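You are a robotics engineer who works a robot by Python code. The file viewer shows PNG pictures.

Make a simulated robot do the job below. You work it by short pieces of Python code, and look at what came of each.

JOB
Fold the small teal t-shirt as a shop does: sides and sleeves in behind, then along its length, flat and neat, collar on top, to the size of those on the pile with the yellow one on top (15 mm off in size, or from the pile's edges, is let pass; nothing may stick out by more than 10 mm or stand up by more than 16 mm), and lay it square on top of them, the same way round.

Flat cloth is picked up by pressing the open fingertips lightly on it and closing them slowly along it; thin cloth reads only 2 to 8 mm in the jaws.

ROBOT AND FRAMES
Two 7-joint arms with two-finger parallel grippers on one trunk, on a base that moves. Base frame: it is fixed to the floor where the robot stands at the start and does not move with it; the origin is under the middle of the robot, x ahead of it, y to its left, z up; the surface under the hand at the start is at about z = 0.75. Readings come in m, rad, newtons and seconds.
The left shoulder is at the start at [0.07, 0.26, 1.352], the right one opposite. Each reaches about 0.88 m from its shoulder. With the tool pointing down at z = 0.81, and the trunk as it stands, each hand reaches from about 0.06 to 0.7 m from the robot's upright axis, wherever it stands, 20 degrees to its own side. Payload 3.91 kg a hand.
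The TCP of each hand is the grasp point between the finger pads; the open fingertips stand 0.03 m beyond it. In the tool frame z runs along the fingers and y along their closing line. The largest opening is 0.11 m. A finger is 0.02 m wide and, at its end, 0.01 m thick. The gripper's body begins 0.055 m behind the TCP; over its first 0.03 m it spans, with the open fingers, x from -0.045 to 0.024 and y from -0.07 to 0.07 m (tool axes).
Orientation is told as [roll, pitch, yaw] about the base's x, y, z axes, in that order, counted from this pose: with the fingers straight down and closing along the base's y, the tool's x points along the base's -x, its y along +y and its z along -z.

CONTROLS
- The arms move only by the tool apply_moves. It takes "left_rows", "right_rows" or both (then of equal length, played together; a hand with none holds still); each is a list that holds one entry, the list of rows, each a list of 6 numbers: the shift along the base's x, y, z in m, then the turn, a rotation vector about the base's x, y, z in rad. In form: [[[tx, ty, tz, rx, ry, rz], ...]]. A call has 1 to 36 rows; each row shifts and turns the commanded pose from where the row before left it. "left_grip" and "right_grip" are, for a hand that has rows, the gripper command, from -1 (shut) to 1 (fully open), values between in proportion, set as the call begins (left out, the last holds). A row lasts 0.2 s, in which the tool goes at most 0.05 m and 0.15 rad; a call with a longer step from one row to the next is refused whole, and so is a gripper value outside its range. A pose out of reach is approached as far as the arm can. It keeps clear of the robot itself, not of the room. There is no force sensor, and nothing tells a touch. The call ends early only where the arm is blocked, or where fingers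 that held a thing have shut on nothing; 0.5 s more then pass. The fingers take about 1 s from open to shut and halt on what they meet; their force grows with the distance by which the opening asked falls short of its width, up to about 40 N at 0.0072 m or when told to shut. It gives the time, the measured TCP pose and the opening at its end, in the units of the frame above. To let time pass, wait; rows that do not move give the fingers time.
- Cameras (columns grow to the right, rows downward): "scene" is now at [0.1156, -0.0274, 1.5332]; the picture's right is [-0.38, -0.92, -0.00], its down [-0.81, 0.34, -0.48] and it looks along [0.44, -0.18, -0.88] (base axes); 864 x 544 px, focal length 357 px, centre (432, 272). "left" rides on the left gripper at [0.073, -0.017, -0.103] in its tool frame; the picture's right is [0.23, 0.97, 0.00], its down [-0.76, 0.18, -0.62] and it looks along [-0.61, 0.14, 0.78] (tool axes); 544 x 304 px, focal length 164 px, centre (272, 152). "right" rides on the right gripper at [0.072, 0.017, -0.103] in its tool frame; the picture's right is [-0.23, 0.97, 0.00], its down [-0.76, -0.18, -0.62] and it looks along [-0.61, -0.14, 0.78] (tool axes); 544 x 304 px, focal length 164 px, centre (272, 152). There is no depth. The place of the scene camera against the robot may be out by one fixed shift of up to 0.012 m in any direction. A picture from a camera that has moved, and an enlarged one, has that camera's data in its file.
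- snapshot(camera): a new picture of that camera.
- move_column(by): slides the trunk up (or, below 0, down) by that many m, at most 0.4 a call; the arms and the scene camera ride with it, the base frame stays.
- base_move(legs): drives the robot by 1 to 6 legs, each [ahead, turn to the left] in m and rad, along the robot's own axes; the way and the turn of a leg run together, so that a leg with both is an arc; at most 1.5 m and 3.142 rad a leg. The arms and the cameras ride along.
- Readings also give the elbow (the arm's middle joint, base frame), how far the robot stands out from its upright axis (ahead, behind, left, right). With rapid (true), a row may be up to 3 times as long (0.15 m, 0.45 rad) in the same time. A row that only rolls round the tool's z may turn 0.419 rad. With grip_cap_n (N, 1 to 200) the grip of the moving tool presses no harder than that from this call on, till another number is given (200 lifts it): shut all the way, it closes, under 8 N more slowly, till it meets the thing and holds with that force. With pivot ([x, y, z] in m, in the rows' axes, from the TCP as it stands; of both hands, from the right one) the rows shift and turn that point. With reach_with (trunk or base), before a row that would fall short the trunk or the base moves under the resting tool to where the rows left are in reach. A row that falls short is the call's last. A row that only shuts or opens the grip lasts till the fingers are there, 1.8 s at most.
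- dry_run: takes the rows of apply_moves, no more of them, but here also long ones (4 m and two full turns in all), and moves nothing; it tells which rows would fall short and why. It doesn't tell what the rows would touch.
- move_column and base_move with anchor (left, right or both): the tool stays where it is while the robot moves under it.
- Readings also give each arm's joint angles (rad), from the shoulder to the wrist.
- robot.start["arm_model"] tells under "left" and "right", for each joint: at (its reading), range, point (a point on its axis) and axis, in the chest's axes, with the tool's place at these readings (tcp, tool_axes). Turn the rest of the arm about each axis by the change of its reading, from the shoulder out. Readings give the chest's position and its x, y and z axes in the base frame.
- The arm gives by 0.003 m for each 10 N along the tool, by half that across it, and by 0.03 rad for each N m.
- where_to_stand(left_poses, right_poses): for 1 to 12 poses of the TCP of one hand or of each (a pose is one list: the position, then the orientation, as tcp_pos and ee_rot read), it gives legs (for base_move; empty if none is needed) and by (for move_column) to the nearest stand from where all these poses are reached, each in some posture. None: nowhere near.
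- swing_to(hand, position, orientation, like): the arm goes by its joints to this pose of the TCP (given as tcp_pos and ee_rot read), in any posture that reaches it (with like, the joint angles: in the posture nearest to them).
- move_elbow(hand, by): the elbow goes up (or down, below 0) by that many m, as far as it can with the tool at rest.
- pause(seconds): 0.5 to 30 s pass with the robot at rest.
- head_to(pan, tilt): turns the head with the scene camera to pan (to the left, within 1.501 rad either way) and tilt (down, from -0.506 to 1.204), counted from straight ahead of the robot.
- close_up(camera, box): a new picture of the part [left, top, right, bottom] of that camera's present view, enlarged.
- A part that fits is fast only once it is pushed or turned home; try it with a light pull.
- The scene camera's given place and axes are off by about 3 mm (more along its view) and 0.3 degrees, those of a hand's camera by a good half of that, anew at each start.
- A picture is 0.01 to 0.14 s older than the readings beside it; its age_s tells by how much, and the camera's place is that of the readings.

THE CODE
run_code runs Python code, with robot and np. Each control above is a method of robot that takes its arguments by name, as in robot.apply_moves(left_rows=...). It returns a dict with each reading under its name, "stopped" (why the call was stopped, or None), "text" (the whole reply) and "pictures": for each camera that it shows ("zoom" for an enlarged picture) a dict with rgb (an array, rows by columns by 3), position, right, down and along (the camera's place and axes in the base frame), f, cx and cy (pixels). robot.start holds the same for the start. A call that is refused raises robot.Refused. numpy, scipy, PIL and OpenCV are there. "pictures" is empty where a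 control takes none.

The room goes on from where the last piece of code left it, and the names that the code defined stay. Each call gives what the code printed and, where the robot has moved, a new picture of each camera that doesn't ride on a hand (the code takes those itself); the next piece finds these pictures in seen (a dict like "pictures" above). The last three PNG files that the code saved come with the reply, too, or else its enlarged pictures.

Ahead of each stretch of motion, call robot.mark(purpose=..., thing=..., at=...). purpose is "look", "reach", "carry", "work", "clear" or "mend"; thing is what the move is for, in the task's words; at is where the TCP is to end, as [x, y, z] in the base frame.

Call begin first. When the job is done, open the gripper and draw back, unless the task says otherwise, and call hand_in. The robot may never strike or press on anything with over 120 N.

Request:
begin()

```text
The code runs in /workdir/runs/start0.
time_s: 0.0
left_tcp_pos: [0.6244, 0.1179, 0.9983]
left_ee_rot: [0.0, 0.0, -0.002]
left_finger_gap: 0.11
left_joint angles: [0.717, -0.188, -0.112, 1.251, -0.168, -1.99, 0.361]
left_elbow: [0.337, 0.186, 1.092]
right_tcp_pos: [0.4387, -0.3149, 1.0812]
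right_ee_rot: [0.0, 0.0, 0.0]
right_finger_gap: 0.11
right_joint angles: [1.759, 0.843, -1.869, 2.138, -1.372, 0.023, 2.85]
right_elbow: [0.341, -0.523, 1.394]
trunk travel left (down, up): [-0.862, 0.078]
robot x, y, heading: [0.0001, -0.003, 0.003]
stands out: [0.67, 0.28, 0.33, 0.6]
chest position: [0.0003, -0.0002, 1.3515]
chest axes: [[1.0, 0.0, -0.0002], [0.0, 1.0, 0.0002], [0.0002, -0.0002, 1.0]]
head pan, tilt: [-0.394, 1.072]
at 0 s; pictures: scene
```

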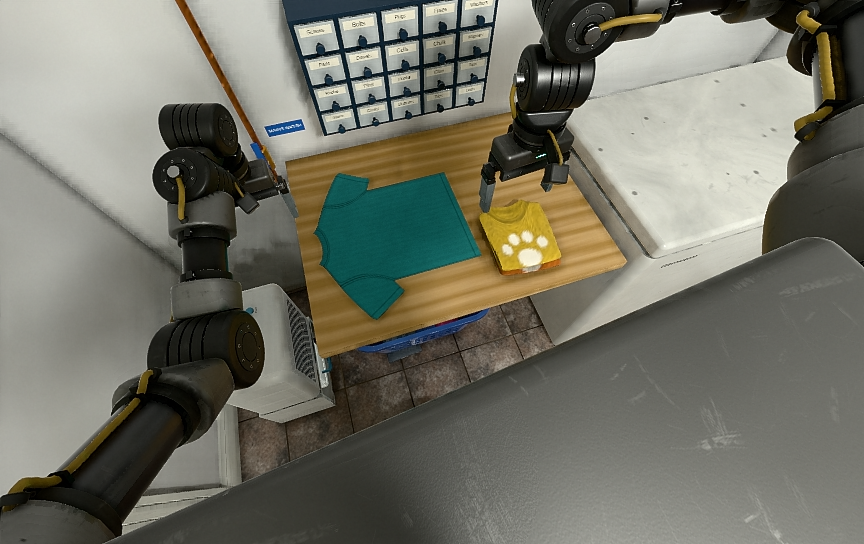

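```python
print(robot.start.keys())
print(robot.start['text'] if 'text' in robot.start else '')
print(robot.start['arm_model'])
p=robot.start['pictures']['scene']
print({k:v for k,v in p.items() if k!='rgb'})
z1=robot.close_up(camera='scene',box=[290,150,510,340])
z2=robot.close_up(camera='scene',box=[460,180,590,290])
for z in (z1,z2):
    print(z['text'])
    print({k:(v if k!='rgb' else v.shape) for k,v in z['pictures']['zoom'].items()})
```

```text
dict_keys(['stopped', 'text', 'time_s', 'left_tcp_pos', 'left_ee_rot', 'left_finger_gap', 'left_joint angles', 'left_elbow', 'right_tcp_pos', 'right_ee_rot', 'right_finger_gap', 'right_joint angles', 'right_elbow', 'trunk travel left (down, up)', 'robot x, y, heading', 'stands out', 'chest position', 'chest axes', 'head pan, tilt', 'pictures', 'arm_model'])
time_s: 0.0
left_tcp_pos: [0.6244, 0.1179, 0.9983]
left_ee_rot: [0.0, 0.0, -0.002]
left_finger_gap: 0.11
left_joint angles: [0.717, -0.188, -0.112, 1.251, -0.168, -1.99, 0.361]
left_elbow: [0.337, 0.186, 1.092]
right_tcp_pos: [0.4387, -0.3149, 1.0812]
right_ee_rot: [0.0, 0.0, 0.0]
right_finger_gap: 0.11
right_joint angles: [1.759, 0.843, -1.869, 2.138, -1.372, 0.023, 2.85]
right_elbow: [0.341, -0.523, 1.394]
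trunk travel left (down, up): [-0.862, 0.078]
robot x, y, heading: [0.0001, -0.003, 0.003]
stands out: [0.67, 0.28, 0.33, 0.6]
chest position: [0.0003, -0.0002, 1.3515]
chest axes: [[1.0, 0.0, -0.0002], [0.0, 1.0, 0.0002], [0.0002, -0.0002, 1.0]]
head pan, tilt: [-0.394, 1.072]
{'left': {'at': [0.71663, -0.18937, -0.11205, 1.25053, -0.16755, -1.9895, 0.36146], 'range': [[-1.15192, 2.96706], [-0.40143, 2.56563], [-2.56563, 2.56563], [0.03491, 2.51327], [-1.46608, 1.46608], [-2.00713, 2.00713], [-3.00197, 3.00197]], 'point': [[0.0697, 0.188, 0.0001], [0.0697, 0.2604, 0.0], [0.143, 0.239, -0.084], [0.3367, 0.1857, -0.2594], [0.5576, 0.1433, -0.1944], [0.6238, 0.1182, -0.1629], [0.6239, 0.1182, -0.2179]], 'axis': [[0.0, -1.0, 0.0002], [0.7539, 0.0001, 0.657], [-0.6453, 0.1883, 0.7403], [-0.2071, -0.976, 0.0677], [-0.3811, 0.1443, 0.9132], [-0.3545, -0.9351, -0.0002], [-0.001, 0.0001, 1.0]], 'slides': [False, False, False, False, False, False, False], 'tcp': [0.624, 0.1182, -0.3529], 'tool_axes': [[-1.0, 0.0009, -0.001], [0.0009, 1.0, -0.0001], [0.001, -0.0001, -1.0]]}, 'right': {'at': [1.75999, 0.8423, -1.86925, 2.1382, -1.37218, 0.02234, 2.85082], 'range': [[-1.15192, 2.96706], [-0.40143, 2.56563], [-2.56563, 2.56563], [0.03491, 2.51327], [-1.46608, 1.46608], [-2.00713, 2.00713], [-3.00197, 3.00197]], 'point': [[0.0697, -0.1876, 0.0001], [0.0697, -0.2599, 0.0001], [0.144, -0.3446, 0.0144], [0.3406, -0.5225, 0.0428], [0.4366, -0.3138, -0.0024], [0.4383, -0.3144, -0.0799], [0.4383, -0.3144, -0.1349]], 'axis': [[0.0, -1.0, 0.0002], [0.1882, -0.0002, -0.9821], [0.6538, -0.7462, 0.1254], [0.0356, 0.1959, 0.98], [0.9576, -0.2872, 0.0226], [0.2873, 0.9578, -0.0007], [0.0, -0.0007, -1.0]], 'slides': [False, False, False, False, False, False, False], 'tcp': [0.4383, -0.3145, -0.2699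], 'tool_axes': [[-1.0, 0.0006, 0.0], [0.0006, 1.0, -0.0007], [0.0, -0.0007, -1.0]]}}
{'position': array([ 0.1156, -0.0274,  1.5332]), 'right': array([-3.841e-01, -9.233e-01, -1.000e-04]), 'down': array([-0.8109,  0.3374, -0.4781]), 'along': array([ 0.4415, -0.1836, -0.8783]), 'f': 356.6, 'cx': 432.0, 'cy': 272.0, 'age_s': 0.023}
2.86 times; it has an f, cx and cy of its own
{'position': array([ 0.1156, -0.0274,  1.5332]), 'right': array([-3.841e-01, -9.233e-01, -1.000e-04]), 'down': array([-0.8109,  0.3374, -0.4781]), 'along': array([ 0.4415, -0.1836, -0.8783]), 'f': 1020.9, 'cx': 523.6, 'cy': 349.3, 'age_s': 0.023, 'rgb': (544, 864, 3)}
4.95 times; it has an f, cx and cy of its own
{'position': array([ 0.1156, -0.0274,  1.5332]), 'right': array([-3.841e-01, -9.233e-01, -1.000e-04]), 'down': array([-0.8109,  0.3374, -0.4781]), 'along': array([ 0.4415, -0.1836, -0.8783]), 'f': 1763.4, 'cx': -27.9, 'cy': 455.0, 'age_s': 0.023, 'rgb': (544, 864, 3)}
at 0 s; pictures: 002_zoom.png, 003_zoom.png
```

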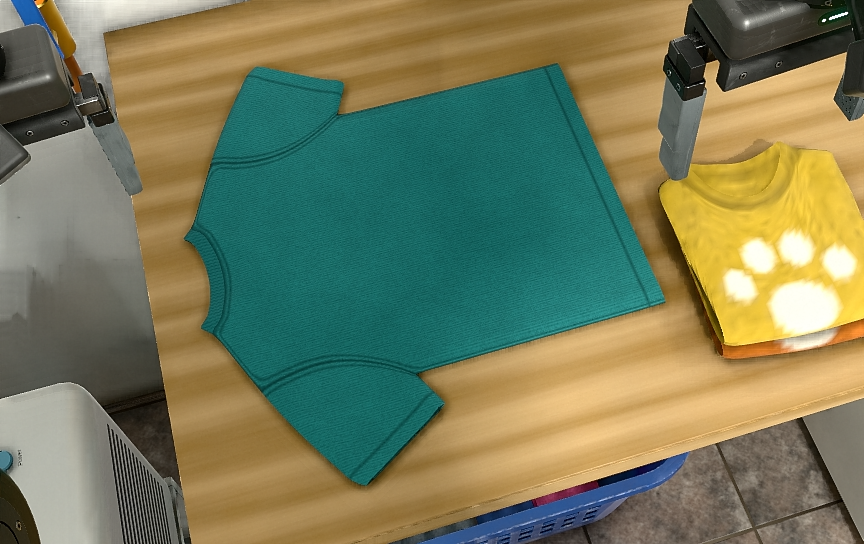

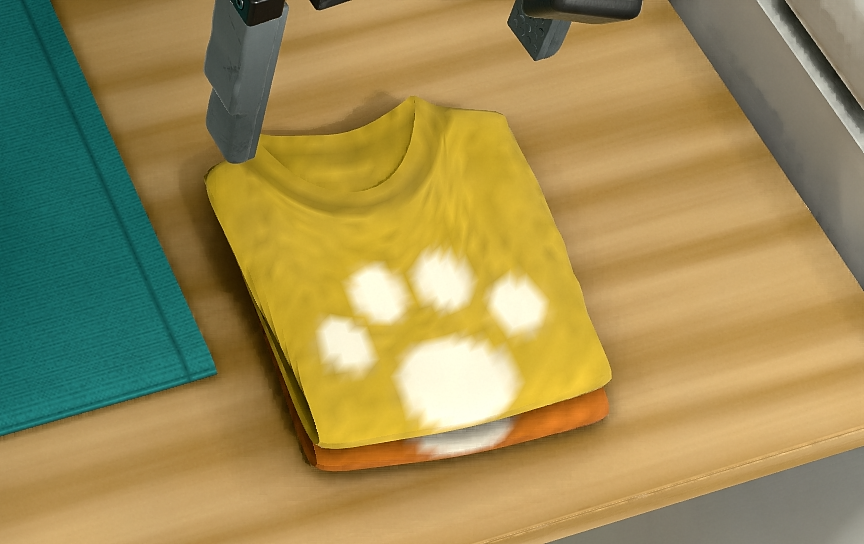

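```python
import cv2
from PIL import Image
def ray(p,u,v):
    d=p['along']+p['right']*(u-p['cx'])/p['f']+p['down']*(v-p['cy'])/p['f']
    return d
def hit(p,u,v,z):
    d=ray(p,u,v); t=(z-p['position'][2])/d[2]
    return p['position']+t*d
def proj(p,P):
    P=np.asarray(P,float)-p['position']
    M=np.stack([p['right'],p['down'],p['along']],1)
    c=P@np.linalg.inv(M).T
    return np.stack([p['cx']+p['f']*c[...,0]/c[...,2],p['cy']+p['f']*c[...,1]/c[...,2]],-1)
def rect(p,z,x0,x1,y0,y1,s=1000,grid=0.05,name=None):
    # up = +x, left = +y
    H=int(round((x1-x0)*s));W=int(round((y1-y0)*s))
    X=x1-(np.arange(H)+.5)/s;Y=y1-(np.arange(W)+.5)/s
    P=np.stack(np.broadcast_arrays(X[:,None],Y[None,:],z),-1)
    uv=proj(p,P).astype(np.float32)-0.5
    im=cv2.remap(np.ascontiguousarray(p['rgb']),uv[...,0],uv[...,1],cv2.INTER_CUBIC)
    if grid:
        ov=im.copy()
        for x in np.arange(np.ceil(x0/grid)*grid,x1,grid):
            r=int((x1-x)*s);cv2.line(ov,(0,r),(W,r),(255,255,255),1);cv2.putText(im,'%.2f'%x,(2,r-2),0,0.4,(255,0,0),1);cv2.putText(ov,'%.2f'%x,(2,r-2),0,0.4,(255,0,0),1)
        for y in np.arange(np.ceil(y0/grid)*grid,y1,grid):
            c=int((y1-y)*s);cv2.line(ov,(c,0),(c,H),(255,255,255),1);cv2.putText(im,'%.2f'%y,(c+2,12),0,0.4,(255,0,0),1);cv2.putText(ov,'%.2f'%y,(c+2,12),0,0.4,(255,0,0),1)
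        im=cv2.addWeighted(im,0.7,ov,0.3,0)
    if name: Image.fromarray(im).save(name)
    return im
S0=robot.start['pictures']['scene']
L0=robot.snapshot(camera='left')['pictures']['left']
R0=robot.snapshot(camera='right')['pictures']['right']
for n,q in (('L',L0),('R',R0)):
    print({k:v for k,v in q.items() if k!='rgb'})
    Image.fromarray(q['rgb']).resize((1088,608),Image.BICUBIC).save(n+'0.png')
z0=robot.close_up(camera='scene',box=[270,100,640,370])['pictures']['zoom']
rect(z0,0.75,0.2,0.85,-0.7,0.2,1200,name='rect0.png');
```

```text
{'position': array([0.5518, 0.1003, 1.1011]), 'right': array([-2.265e-01,  9.740e-01, -8.000e-04]), 'down': array([0.7613, 0.1777, 0.6236]), 'along': array([ 0.6075,  0.1406, -0.7818]), 'f': 164.2, 'cx': 272.0, 'cy': 152.0, 'age_s': 0.047}
{'position': array([ 0.3673, -0.2991,  1.1839]), 'right': array([ 0.2275,  0.9738, -0.0011]), 'down': array([ 0.7618, -0.1772,  0.6231]), 'along': array([ 0.6066, -0.1425, -0.7821]), 'f': 164.2, 'cx': 272.0, 'cy': 152.0, 'age_s': 0.043}
at 0 s; pictures: L0.png, R0.png, rect0.png
```

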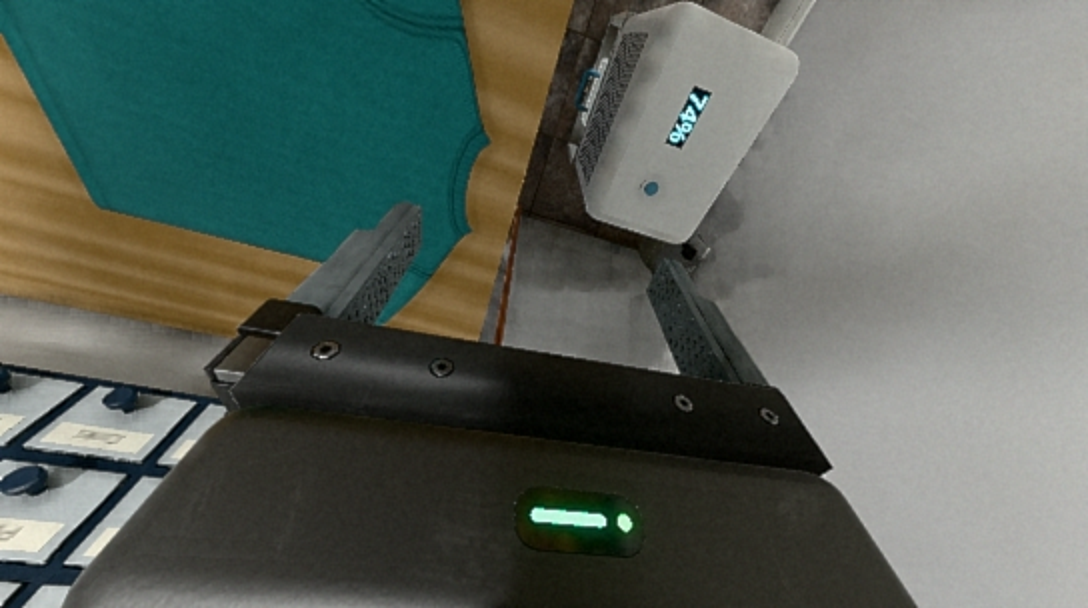

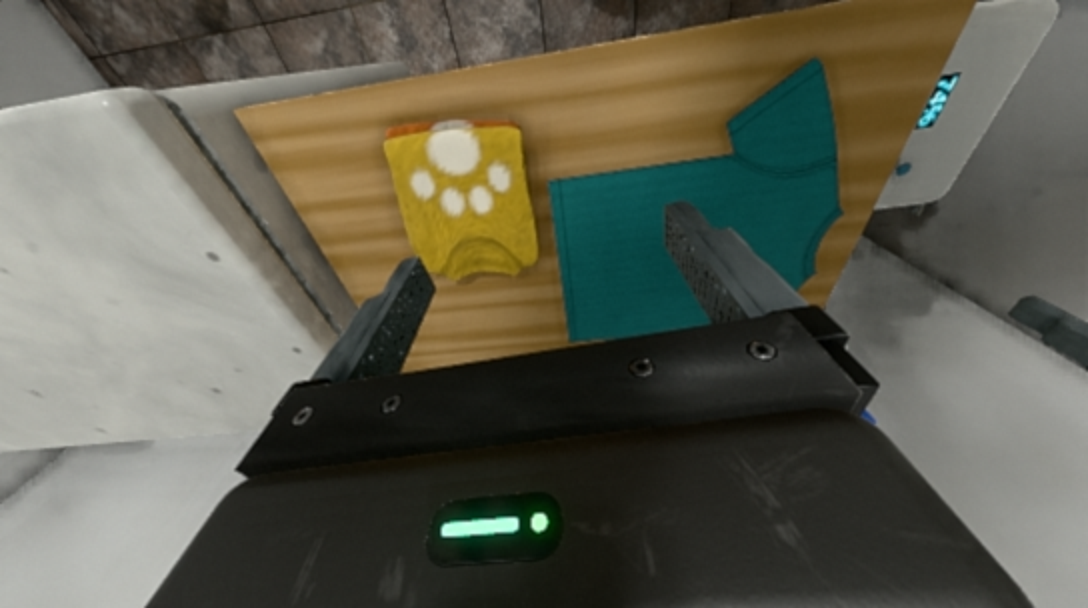

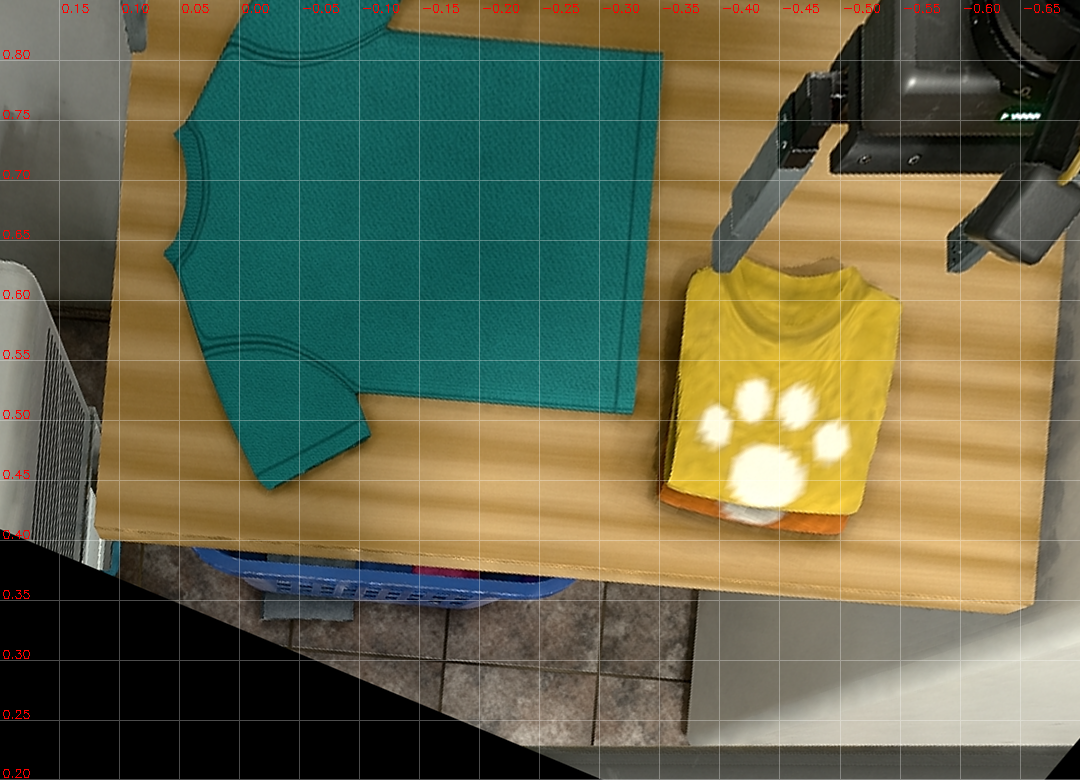

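```python
Rz=robot.close_up(camera='right',box=[170,10,440,180])['pictures']['zoom']
Lz=robot.close_up(camera='left',box=[0,0,290,180])['pictures']['zoom']
print(Rz['rgb'].shape,Lz['rgb'].shape)
rect(z0,0.75,0.35,1.0,-0.6,0.15,1400,name='a.png');
rect(Rz,0.75,0.35,1.0,-0.6,0.15,1400,name='b.png');
rect(Lz,0.75,0.35,1.0,-0.6,0.15,1400,name='c.png');
```

```text
(304, 544, 3) (304, 544, 3)
at 0 s; pictures: a.png, b.png, c.png
```

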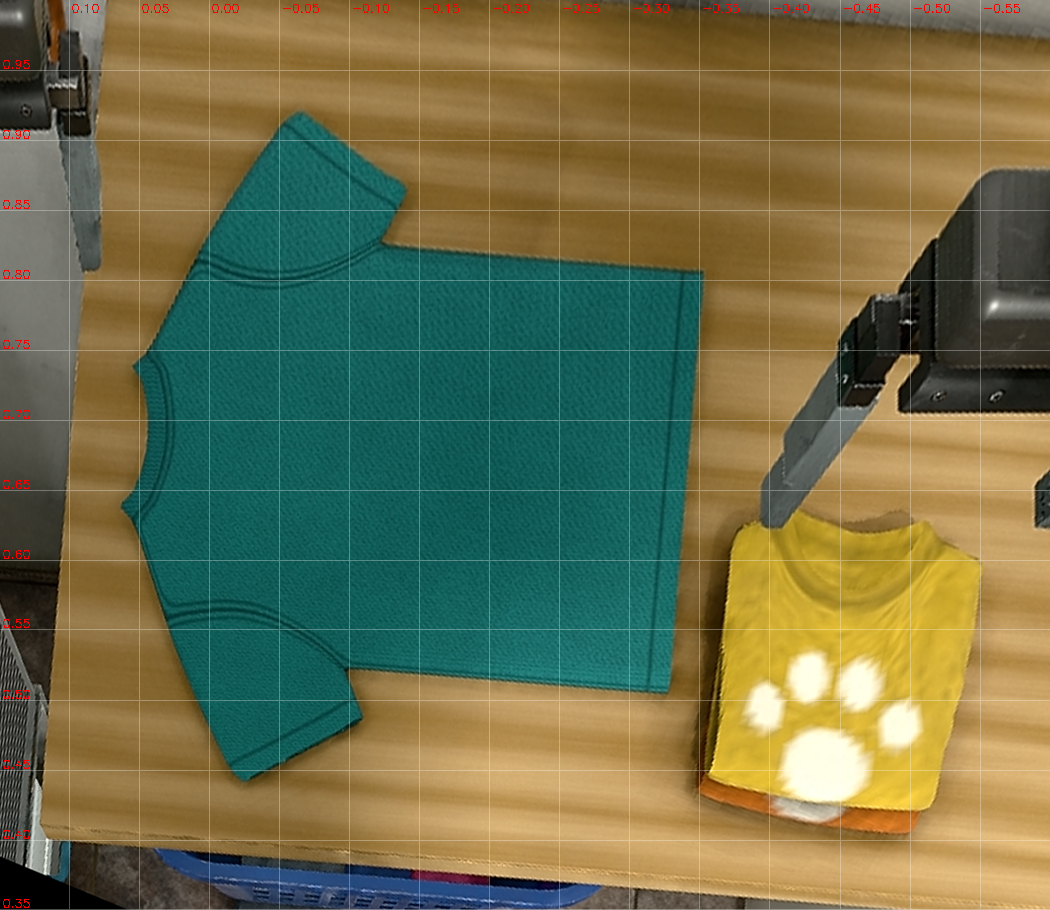

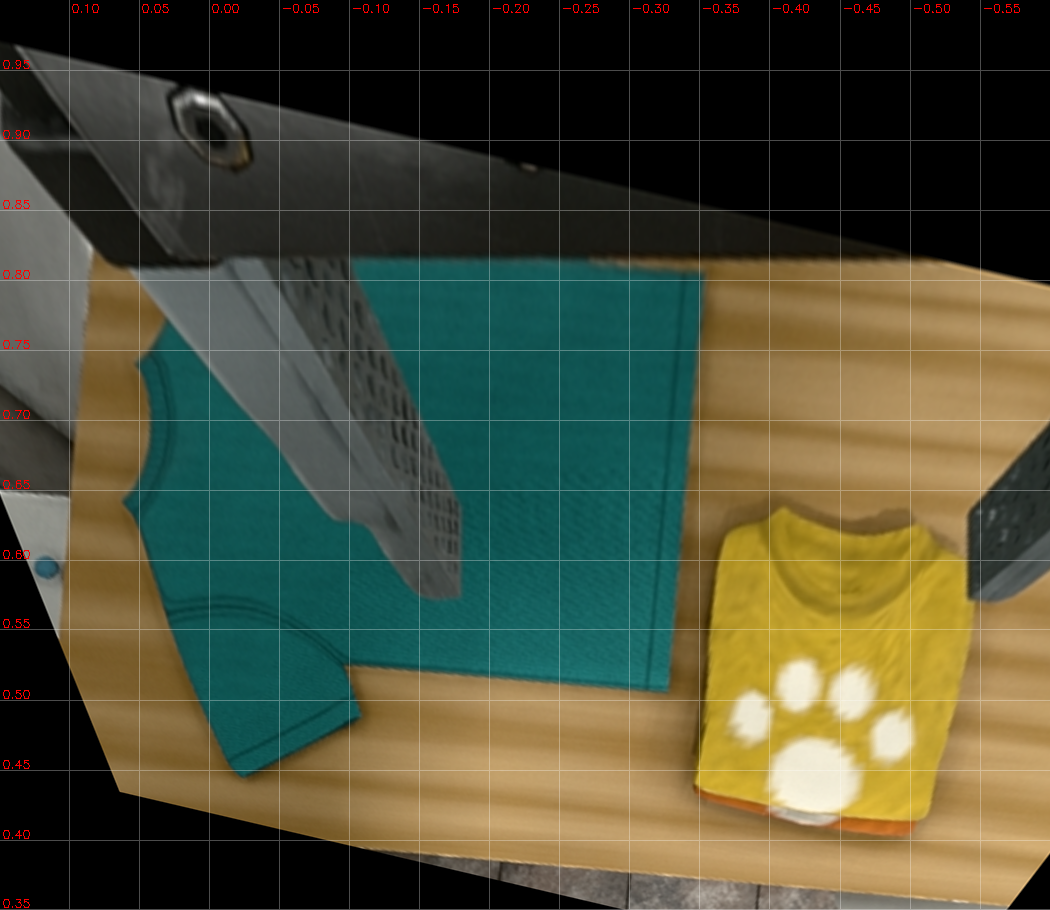

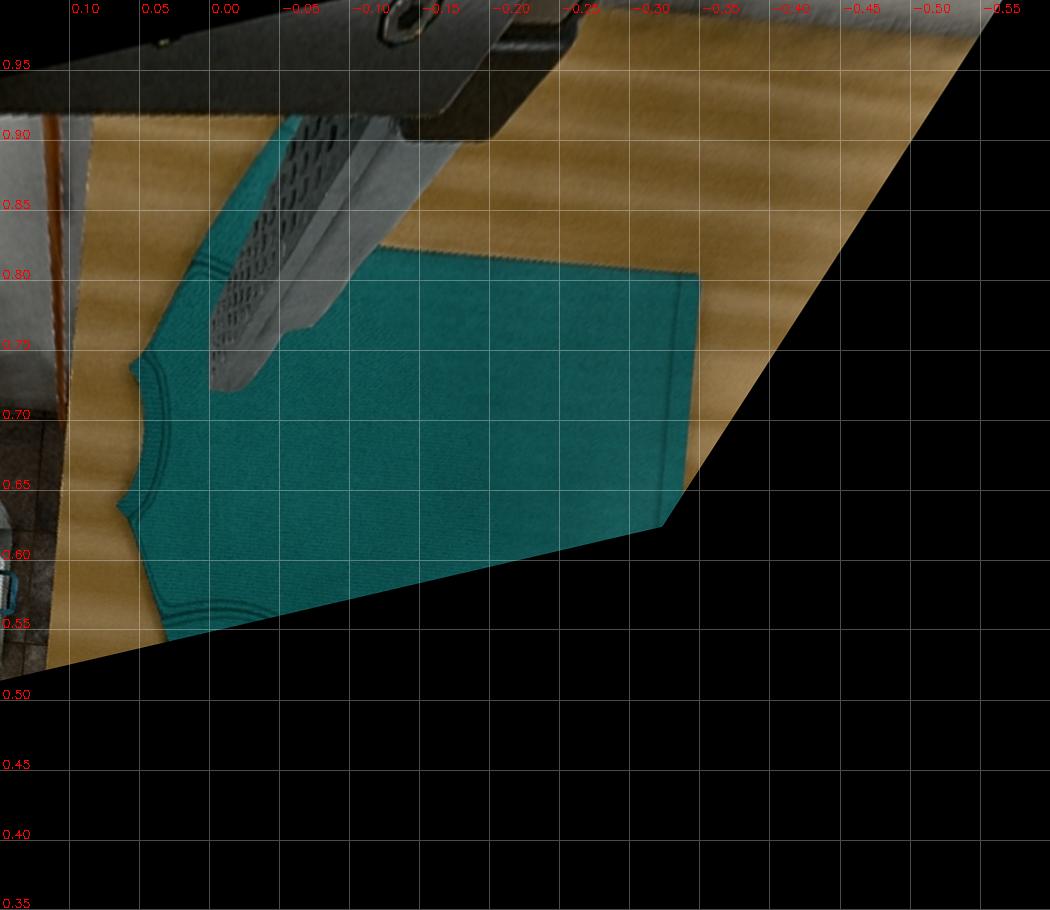

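```python
c1=robot.close_up(camera='scene',box=[260,0,520,170])['pictures']['zoom']
c2=robot.close_up(camera='left',box=[0,130,200,290])['pictures']['zoom']
c3=robot.close_up(camera='right',box=[180,50,290,150])['pictures']['zoom']
def plane(p,a,b):
    n=np.cross(ray(p,*a),ray(p,*b));n/=np.linalg.norm(n);return n,n@p['position']
n1,d1=plane(S0,(322,136),(484,101));n2,d2=plane(L0,(0,181),(112,200))
for y in (0,-0.2,-0.4):
    print(np.linalg.solve(np.array([n1,n2,[0,1,0]]),[d1,d2,y]))
for uv in [(285,161),(510,112),(321,356),(627,264)]: print(hit(S0,*uv,0.75))
```

```text
[0.89199273 0.         0.9149242 ]
[ 0.88385138 -0.2         0.90864956]
[ 0.87571004 -0.4         0.90237491]
[1.03065972 0.07136472 0.75      ]
[ 0.96665862 -0.66091574  0.75      ]
[0.4080848  0.11746139 0.75      ]
[ 0.34096014 -0.65572507  0.75      ]
at 0 s; pictures: 009_zoom.png, 010_zoom.png, 011_zoom.png
```

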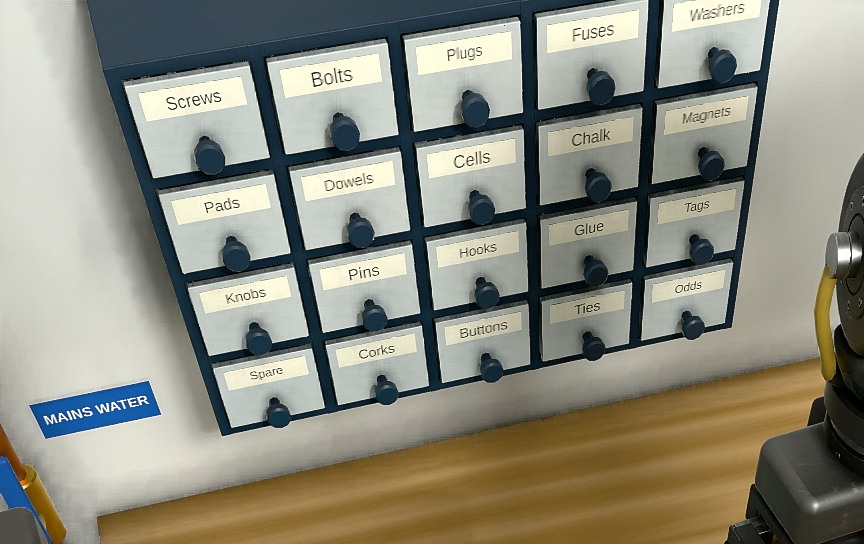

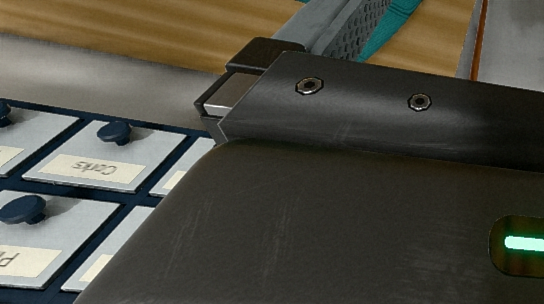

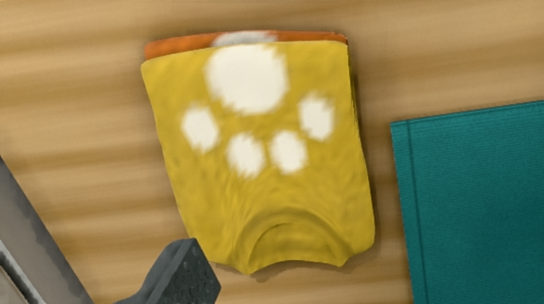

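```python
a=robot.close_up(camera='scene',box=[335,255,435,325])['pictures']['zoom']
b=robot.close_up(camera='scene',box=[440,215,560,290])['pictures']['zoom']
c=robot.close_up(camera='right',box=[340,20,440,110])['pictures']['zoom']
```

```text
at 0 s; pictures: 012_zoom.png, 013_zoom.png, 014_zoom.png
```

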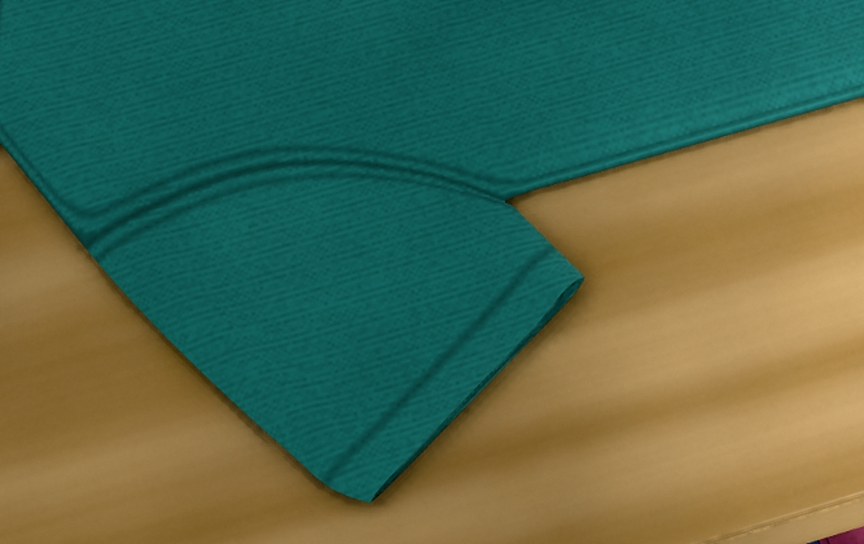

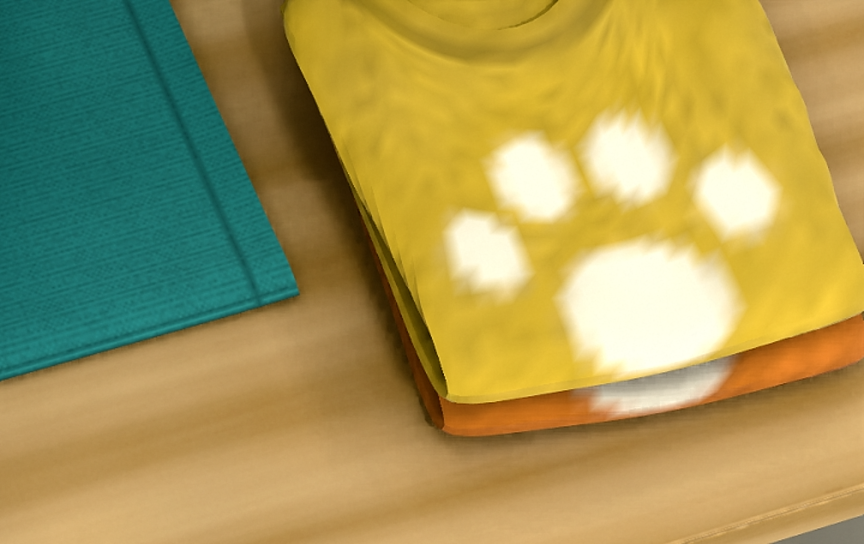

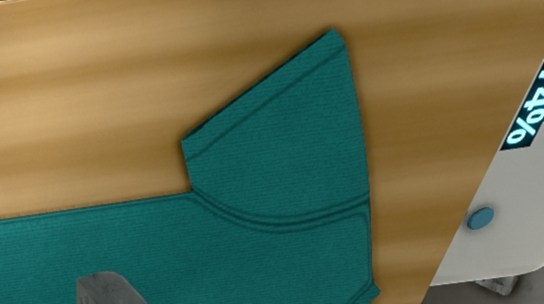

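```python
from scipy.spatial.transform import Rotation as Rot
from scipy.optimize import least_squares
for n,uv in dict(pur1=(270,421),pur2=(334,405),frz=(555,345),wall=(238,480)).items(): print(n,hit(S0,*uv,0).round(3))
for z in (0.25,0.35): print('basket',z,hit(S0,385,352,z).round(3),hit(S0,470,326,z).round(3))
pz=z2['pictures']['zoom']
def patchsweep(pa,pb,x,y,w=0.02,zs=np.arange(0.77,0.805,0.001)):
    out=[]
    for z in zs:
        A=rect(pa,z,x-w,x+w,y-w,y+w,1500,0).astype(float);B=rect(pb,z,x-w,x+w,y-w,y+w,1500,0).astype(float)
        A=A.sum(2);B=B.sum(2);A-=A.mean();B-=B.mean()
        out.append((A*B).sum()/np.sqrt((A*A).sum()*(B*B).sum()))
    i=np.argmax(out);return round(zs[i],4),round(out[i],3)
for xy in [(0.44,-0.42),(0.478,-0.38),(0.495,-0.41),(0.49,-0.445),(0.465,-0.47),(0.56,-0.43)]: print(xy,patchsweep(pz,c3,*xy))
A=rect(pz,0.787,0.37,0.65,-0.56,-0.30,2500,0.02);B=rect(c3,0.787,0.37,0.65,-0.56,-0.30,2500,0.02)
Image.fromarray(np.hstack([A,B])).save('pile.png')
```

```text
pur1 [0.51  0.509 0.   ]
pur2 [0.471 0.257 0.   ]
frz [ 0.34  -0.707  0.   ]
wall [0.351 0.656 0.   ]
basket 0.25 [ 0.519 -0.009  0.25 ] [ 0.491 -0.339  0.25 ]
basket 0.35 [ 0.488 -0.011  0.35 ] [ 0.461 -0.315  0.35 ]
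(0.44, -0.42) (np.float64(0.782), np.float64(0.979))
(0.478, -0.38) (np.float64(0.785), np.float64(0.992))
(0.495, -0.41) (np.float64(0.782), np.float64(0.998))
(0.49, -0.445) (np.float64(0.781), np.float64(0.997))
(0.465, -0.47) (np.float64(0.786), np.float64(0.996))
(0.56, -0.43) (np.float64(0.78), np.float64(0.958))
at 0 s; pictures: pile.png
```

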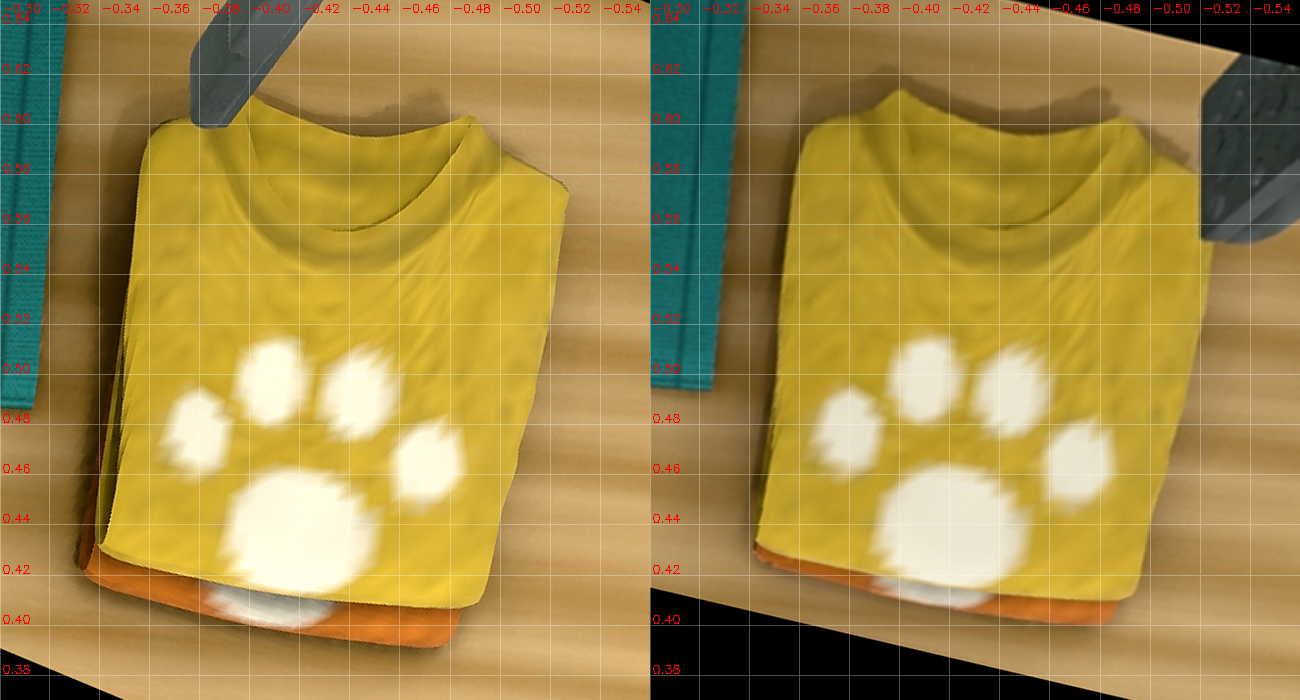

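```python
AM=robot.start['arm_model']
R0m=np.diag([-1.,1,-1])
def Rrpy(r): return Rot.from_euler('xyz',r).as_matrix()@R0m
def rpy(R): return Rot.from_matrix(R@R0m).as_euler('xyz')
def fk(h,q,full=False):
    m=AM[h];R=np.eye(3);t=np.zeros(3);pts=[]
    for i in range(7):
        a=np.array(m['axis'][i]);a=a/np.linalg.norm(a);p=np.array(m['point'][i])
        pts.append(R@p+t)
        th=q[i]-m['at'][i];K=np.array([[0,-a[2],a[1]],[a[2],0,-a[0]],[-a[1],a[0],0]])
        Ri=np.eye(3)+np.sin(th)*K+(1-np.cos(th))*K@K
        t=R@(p-Ri@p)+t;R=R@Ri
    P=R@np.array(m['tcp'])+t;Rt=R@np.array(m['tool_axes']).T
    return (P,Rt,pts) if full else (P,Rt)
def Rz_(a): return Rot.from_euler('z',a).as_matrix()
def ik(h,P,R,base,q0,w=0.01):
    bx,by,bh,cz=base;Rb=Rz_(bh);Pc=Rb.T@(np.array(P)-[bx,by,cz]);Rc=Rb.T@R
    rg=np.array(AM[h]['range']);lo=rg[:,0]+0.03;hi=rg[:,1]-0.03
    q0=np.clip(q0,lo+1e-4,hi-1e-4)
    def f(q):
        p,r=fk(h,q);return np.r_[(p-Pc)*10,Rot.from_matrix(r@Rc.T).as_rotvec()*2,w*(q-q0)]
    s=least_squares(f,q0,bounds=(lo,hi),max_nfev=60)
    e=f(s.x);return s.x,np.linalg.norm(e[:3])/10,np.linalg.norm(e[3:6])/2
d=np.radians
def ori(yaw,lean_dir=0,lean=0):
    # yaw deg; the hand's body leans by lean deg toward compass direction lean_dir (deg from +x)
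    ax=np.array([-np.sin(d(lean_dir)),np.cos(d(lean_dir)),0])
    return Rot.from_rotvec(ax*d(lean)).as_matrix()@Rz_(d(yaw))@R0m
seqL=[((0.455,-0.035,.78),ori(-95)),((0.33,-0.025,.80),ori(-95,175,10)),((0.62,-0.05,.79),ori(-95,-5,25)),((0.78,-0.055,.78),ori(-95)),((0.5,-0.03,.79),ori(-95,175,35)),
((0.59,-0.31,.78),ori(-5,-5,10)),((0.62,0.02,.79),ori(-5,85,30)),((0.62,0.02,1.0),ori(-5,85,0)),((0.44,-0.37,1.0),ori(82,85,0)),((0.6,-0.39,.83),ori(82,-8,30))]
seqR=[((0.52,-0.31,.78),ori(85)),((0.39,-0.30,.80),ori(85,175,10)),((0.5,-0.31,.79),ori(85,-5,25)),((0.66,-0.32,.78),ori(85)),((0.56,-0.31,.79),ori(85,175,35)),
((0.48,-0.30,.78),ori(-5,175,10)),((0.51,0.03,.79),ori(-5,85,30)),((0.51,0.03,1.0),ori(-5,85,0)),((0.42,-0.48,1.0),ori(82,85,0)),((0.58,-0.5,.83),ori(82,-8,30))]
def trial(base,seqs,show=True):
    for h,seq in seqs:
        q=np.array(robot.start[h+'_joint angles'])
        for P,R in seq:
            q,ep,er=ik(h,P,R,base,q)
            el=Rz_(base[2])@fk(h,q,True)[2][3]+[base[0],base[1],base[3]]
            print(h[0],np.round(P,2),q.round(2),'err %.3f %.2f'%(ep,er),'elb',el.round(2))
for base in [(0.12,-0.03,-0.3,1.25),(0.15,-0.10,-0.15,1.25)]:
    print(base);trial(base,[('left',seqL),('right',seqR)])
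print(robot.where_to_stand(left_poses=[list(P)+list(rpy(R)) for P,R in seqL],right_poses=[list(P)+list(rpy(R)) for P,R in seqR]))
```

```text
(0.12, -0.03, -0.3, 1.25)
l [ 0.46 -0.04  0.78] [-0.06  0.04 -0.57  2.06 -0.01 -1.98 -0.77] err 0.002 0.01 elb [0.26 0.19 0.87]
l [ 0.33 -0.02  0.8 ] [ 0.02  0.3  -1.21  2.3  -0.12 -1.98 -0.03] err 0.003 0.02 elb [0.31 0.28 0.88]
l [ 0.62 -0.05  0.79] [ 0.41 -0.2  -0.06  1.28  0.   -1.98 -1.19] err 0.040 0.14 elb [0.41 0.07 0.92]
l [ 0.78 -0.06  0.78] [ 0.68 -0.1  -0.12  0.96 -0.01 -1.65 -1.2 ] err 0.000 0.00 elb [0.5  0.08 0.98]
l [ 0.5  -0.03  0.79] [ 0.42  0.43 -1.31  2.11 -0.45 -1.79  0.39] err 0.000 0.00 elb [0.45 0.28 0.93]
l [ 0.59 -0.31  0.78] [ 0.91 -0.37 -0.57  0.46 -1.14 -1.13  1.96] err 0.021 0.14 elb [ 0.5  -0.03  1.06]
l [0.62 0.02 0.79] [ 0.62 -0.37  1.27  1.31 -1.44 -1.98  0.67] err 0.063 0.05 elb [0.44 0.03 0.96]
l [0.62 0.02 1.  ] [ 0.21 -0.04 -0.15  2.25 -0.01 -1.98  0.38] err 0.063 0.49 elb [0.36 0.15 0.89]
l [ 0.44 -0.37  1.  ] [ 0.63 -0.37 -1.2   1.67  0.67 -1.98  2.41] err 0.053 0.38 elb [ 0.42 -0.02  0.98]
l [ 0.6  -0.39  0.83] [ 0.6  -0.37 -0.77  1.19  0.83 -1.98  1.79] err 0.135 0.44 elb [ 0.42 -0.02  0.98]
r [ 0.52 -0.31  0.78] [ 1.46  0.25 -2.21  1.67 -0.91 -0.17  1.18] err 0.000 0.00 elb [ 0.44 -0.48  1.19]
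r [ 0.39 -0.3   0.8 ] [ 1.43  0.31 -2.31  2.23 -0.98 -0.74  1.59] err 0.000 0.00 elb [ 0.43 -0.5   1.18]
r [ 0.5  -0.31  0.79] [ 1.46  0.11 -2.28  1.36 -1.07  0.42  1.03] err 0.000 0.00 elb [ 0.46 -0.43  1.19]
r [ 0.66 -0.32  0.78] [ 1.45 -0.   -2.33  0.98 -0.85  0.29  0.93] err 0.000 0.00 elb [ 0.47 -0.39  1.18]
r [ 0.56 -0.31  0.79] [ 1.45  0.28 -2.39  1.87 -0.5  -0.91  1.12] err 0.000 0.00 elb [ 0.43 -0.49  1.18]
r [ 0.48 -0.3   0.78] [ 1.34  0.36 -2.08  1.91 -1.01 -0.56  2.83] err 0.000 0.00 elb [ 0.41 -0.51  1.15]
r [0.51 0.03 0.79] [ 1.12 -0.37 -1.79  1.23 -1.44 -0.44  2.97] err 0.054 0.47 elb [ 0.45 -0.23  1.1 ]
r [0.51 0.03 1.  ] [ 1.61 -0.37 -1.59  1.38 -1.44  0.14  2.97] err 0.025 0.21 elb [ 0.48 -0.24  1.26]
r [ 0.42 -0.48  1.  ] [ 1.79  0.94 -1.82  2.21 -1.44  0.06  1.09] err 0.000 0.00 elb [ 0.26 -0.65  1.3 ]
r [ 0.58 -0.5   0.83] [ 1.41  0.08 -2.54  0.52 -1.35  0.88  0.25] err 0.012 0.08 elb [ 0.46 -0.42  1.16]
(0.15, -0.1, -0.15, 1.25)
l [ 0.46 -0.04  0.78] [-0.14  0.08 -0.58  2.15 -0.02 -1.98 -0.91] err 0.001 0.01 elb [0.23 0.16 0.87]
l [ 0.33 -0.02  0.8 ] [-0.26  0.3  -0.91  2.4  -0.49 -1.95 -0.12] err 0.000 0.00 elb [0.2  0.25 0.89]
l [ 0.62 -0.05  0.79] [ 0.32 -0.19 -0.16  1.41 -0.   -1.98 -1.27] err 0.045 0.20 elb [0.39 0.05 0.91]
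l [ 0.78 -0.06  0.78] [ 0.62 -0.13 -0.18  1.06 -0.01 -1.69 -1.28] err 0.000 0.00 elb [0.49 0.06 0.96]
l [ 0.5  -0.03  0.79] [ 0.39  0.49 -1.3   2.2  -0.65 -1.73  0.46] err 0.000 0.00 elb [0.42 0.28 0.93]
l [ 0.59 -0.31  0.78] [ 0.41 -0.37 -0.74  1.22  0.22 -1.76  0.66] err 0.034 0.17 elb [ 0.39 -0.03  0.94]
l [0.62 0.02 0.79] [ 0.19 -0.37  0.41  1.82  0.21 -1.98 -0.46] err 0.006 0.04 elb [0.33 0.01 0.9 ]
l [0.62 0.02 1.  ] [ 0.15 -0.37  0.19  2.33 -0.5  -1.98  0.24] err 0.060 0.51 elb [0.32 0.   0.9 ]
l [ 0.44 -0.37  1.  ] [ 0.5  -0.37 -1.27  1.8   0.53 -1.98  2.47] err 0.048 0.40 elb [ 0.4  -0.04  0.95]
l [ 0.6  -0.39  0.83] [ 0.5  -0.37 -0.91  1.3   0.81 -1.98  1.79] err 0.113 0.46 elb [ 0.41 -0.04  0.96]
r [ 0.52 -0.31  0.78] [ 1.38  0.32 -2.12  1.89 -1.04 -0.36  1.46] err 0.000 0.00 elb [ 0.52 -0.51  1.16]
r [ 0.39 -0.3   0.8 ] [ 1.33  0.05 -2.37  2.37 -1.28 -0.87  2.3 ] err 0.000 0.00 elb [ 0.54 -0.42  1.14]
r [ 0.5  -0.31  0.79] [ 1.43  0.25 -2.19  1.66 -1.03  0.23  1.33] err 0.000 0.00 elb [ 0.53 -0.49  1.18]
r [ 0.66 -0.32  0.78] [ 1.47  0.17 -2.24  1.37 -0.88  0.03  1.18] err 0.000 0.00 elb [ 0.54 -0.46  1.19]
r [ 0.56 -0.31  0.79] [ 1.35  0.21 -2.3   2.02 -1.04 -1.12  1.74] err 0.000 0.00 elb [ 0.53 -0.48  1.15]
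r [ 0.48 -0.3   0.78] [ 0.95  0.48 -1.6   2.05 -1.44 -0.79  2.97] err 0.009 0.07 elb [ 0.44 -0.55  1.05]
r [0.51 0.03 0.79] [ 1.05 -0.37 -1.71  1.15 -1.44 -0.45  2.97] err 0.055 0.52 elb [ 0.5  -0.25  1.08]
r [0.51 0.03 1.  ] [ 1.56 -0.37 -1.55  1.33 -1.44  0.15  2.97] err 0.040 0.33 elb [ 0.54 -0.25  1.25]
r [ 0.42 -0.48  1.  ] [ 2.24  0.83 -2.54  2.48 -0.96  0.01  1.41] err 0.012 0.06 elb [ 0.36 -0.67  1.4 ]
r [ 0.58 -0.5   0.83] [ 1.59  0.35 -2.54  1.23 -1.    0.72  0.83] err 0.000 0.00 elb [ 0.52 -0.53  1.23]
{'stopped': None, 'text': 'legs: None\nby: None', 'legs': None, 'by': None, 'pictures': {}}
at 0 s; pictures: scene
```

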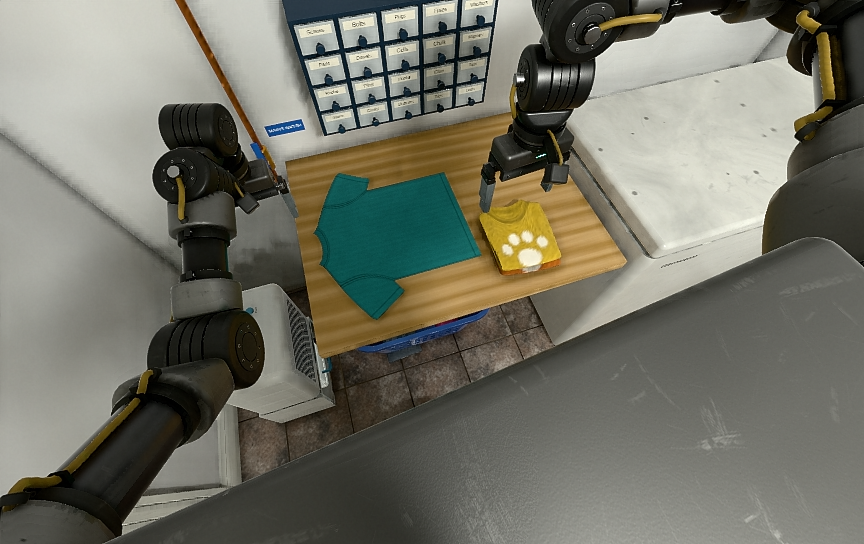

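```python
rng=np.random.default_rng(0)
# find the left arm's mirror of the right arm's elbow-up posture
qr=np.array([1.46,0.25,-2.21,1.67,-0.91,-0.17,1.18]);P,R=fk('right',qr)
M=np.diag([1,-1,1.]);Pm=M@P;Rm=M@R@M
for s5 in (1,-1):
  for s6 in (1,-1):
    for s7 in (1,-1):
        q=qr*[1,1,1,1,s5,s6,s7];p,r=fk('left',q)
        print(s5,s6,s7,np.linalg.norm(p-Pm).round(3),np.linalg.norm(Rot.from_matrix(r@Rm.T).as_rotvec()).round(2))
```

```text
1 1 1 0.0 0.0
1 1 -1 0.0 2.36
1 -1 1 0.064 0.34
1 -1 -1 0.064 2.37
-1 1 1 0.418 1.82
-1 1 -1 0.418 2.41
-1 -1 1 0.423 1.84
-1 -1 -1 0.423 2.68
at 0 s; pictures: none, as the robot has not moved
```

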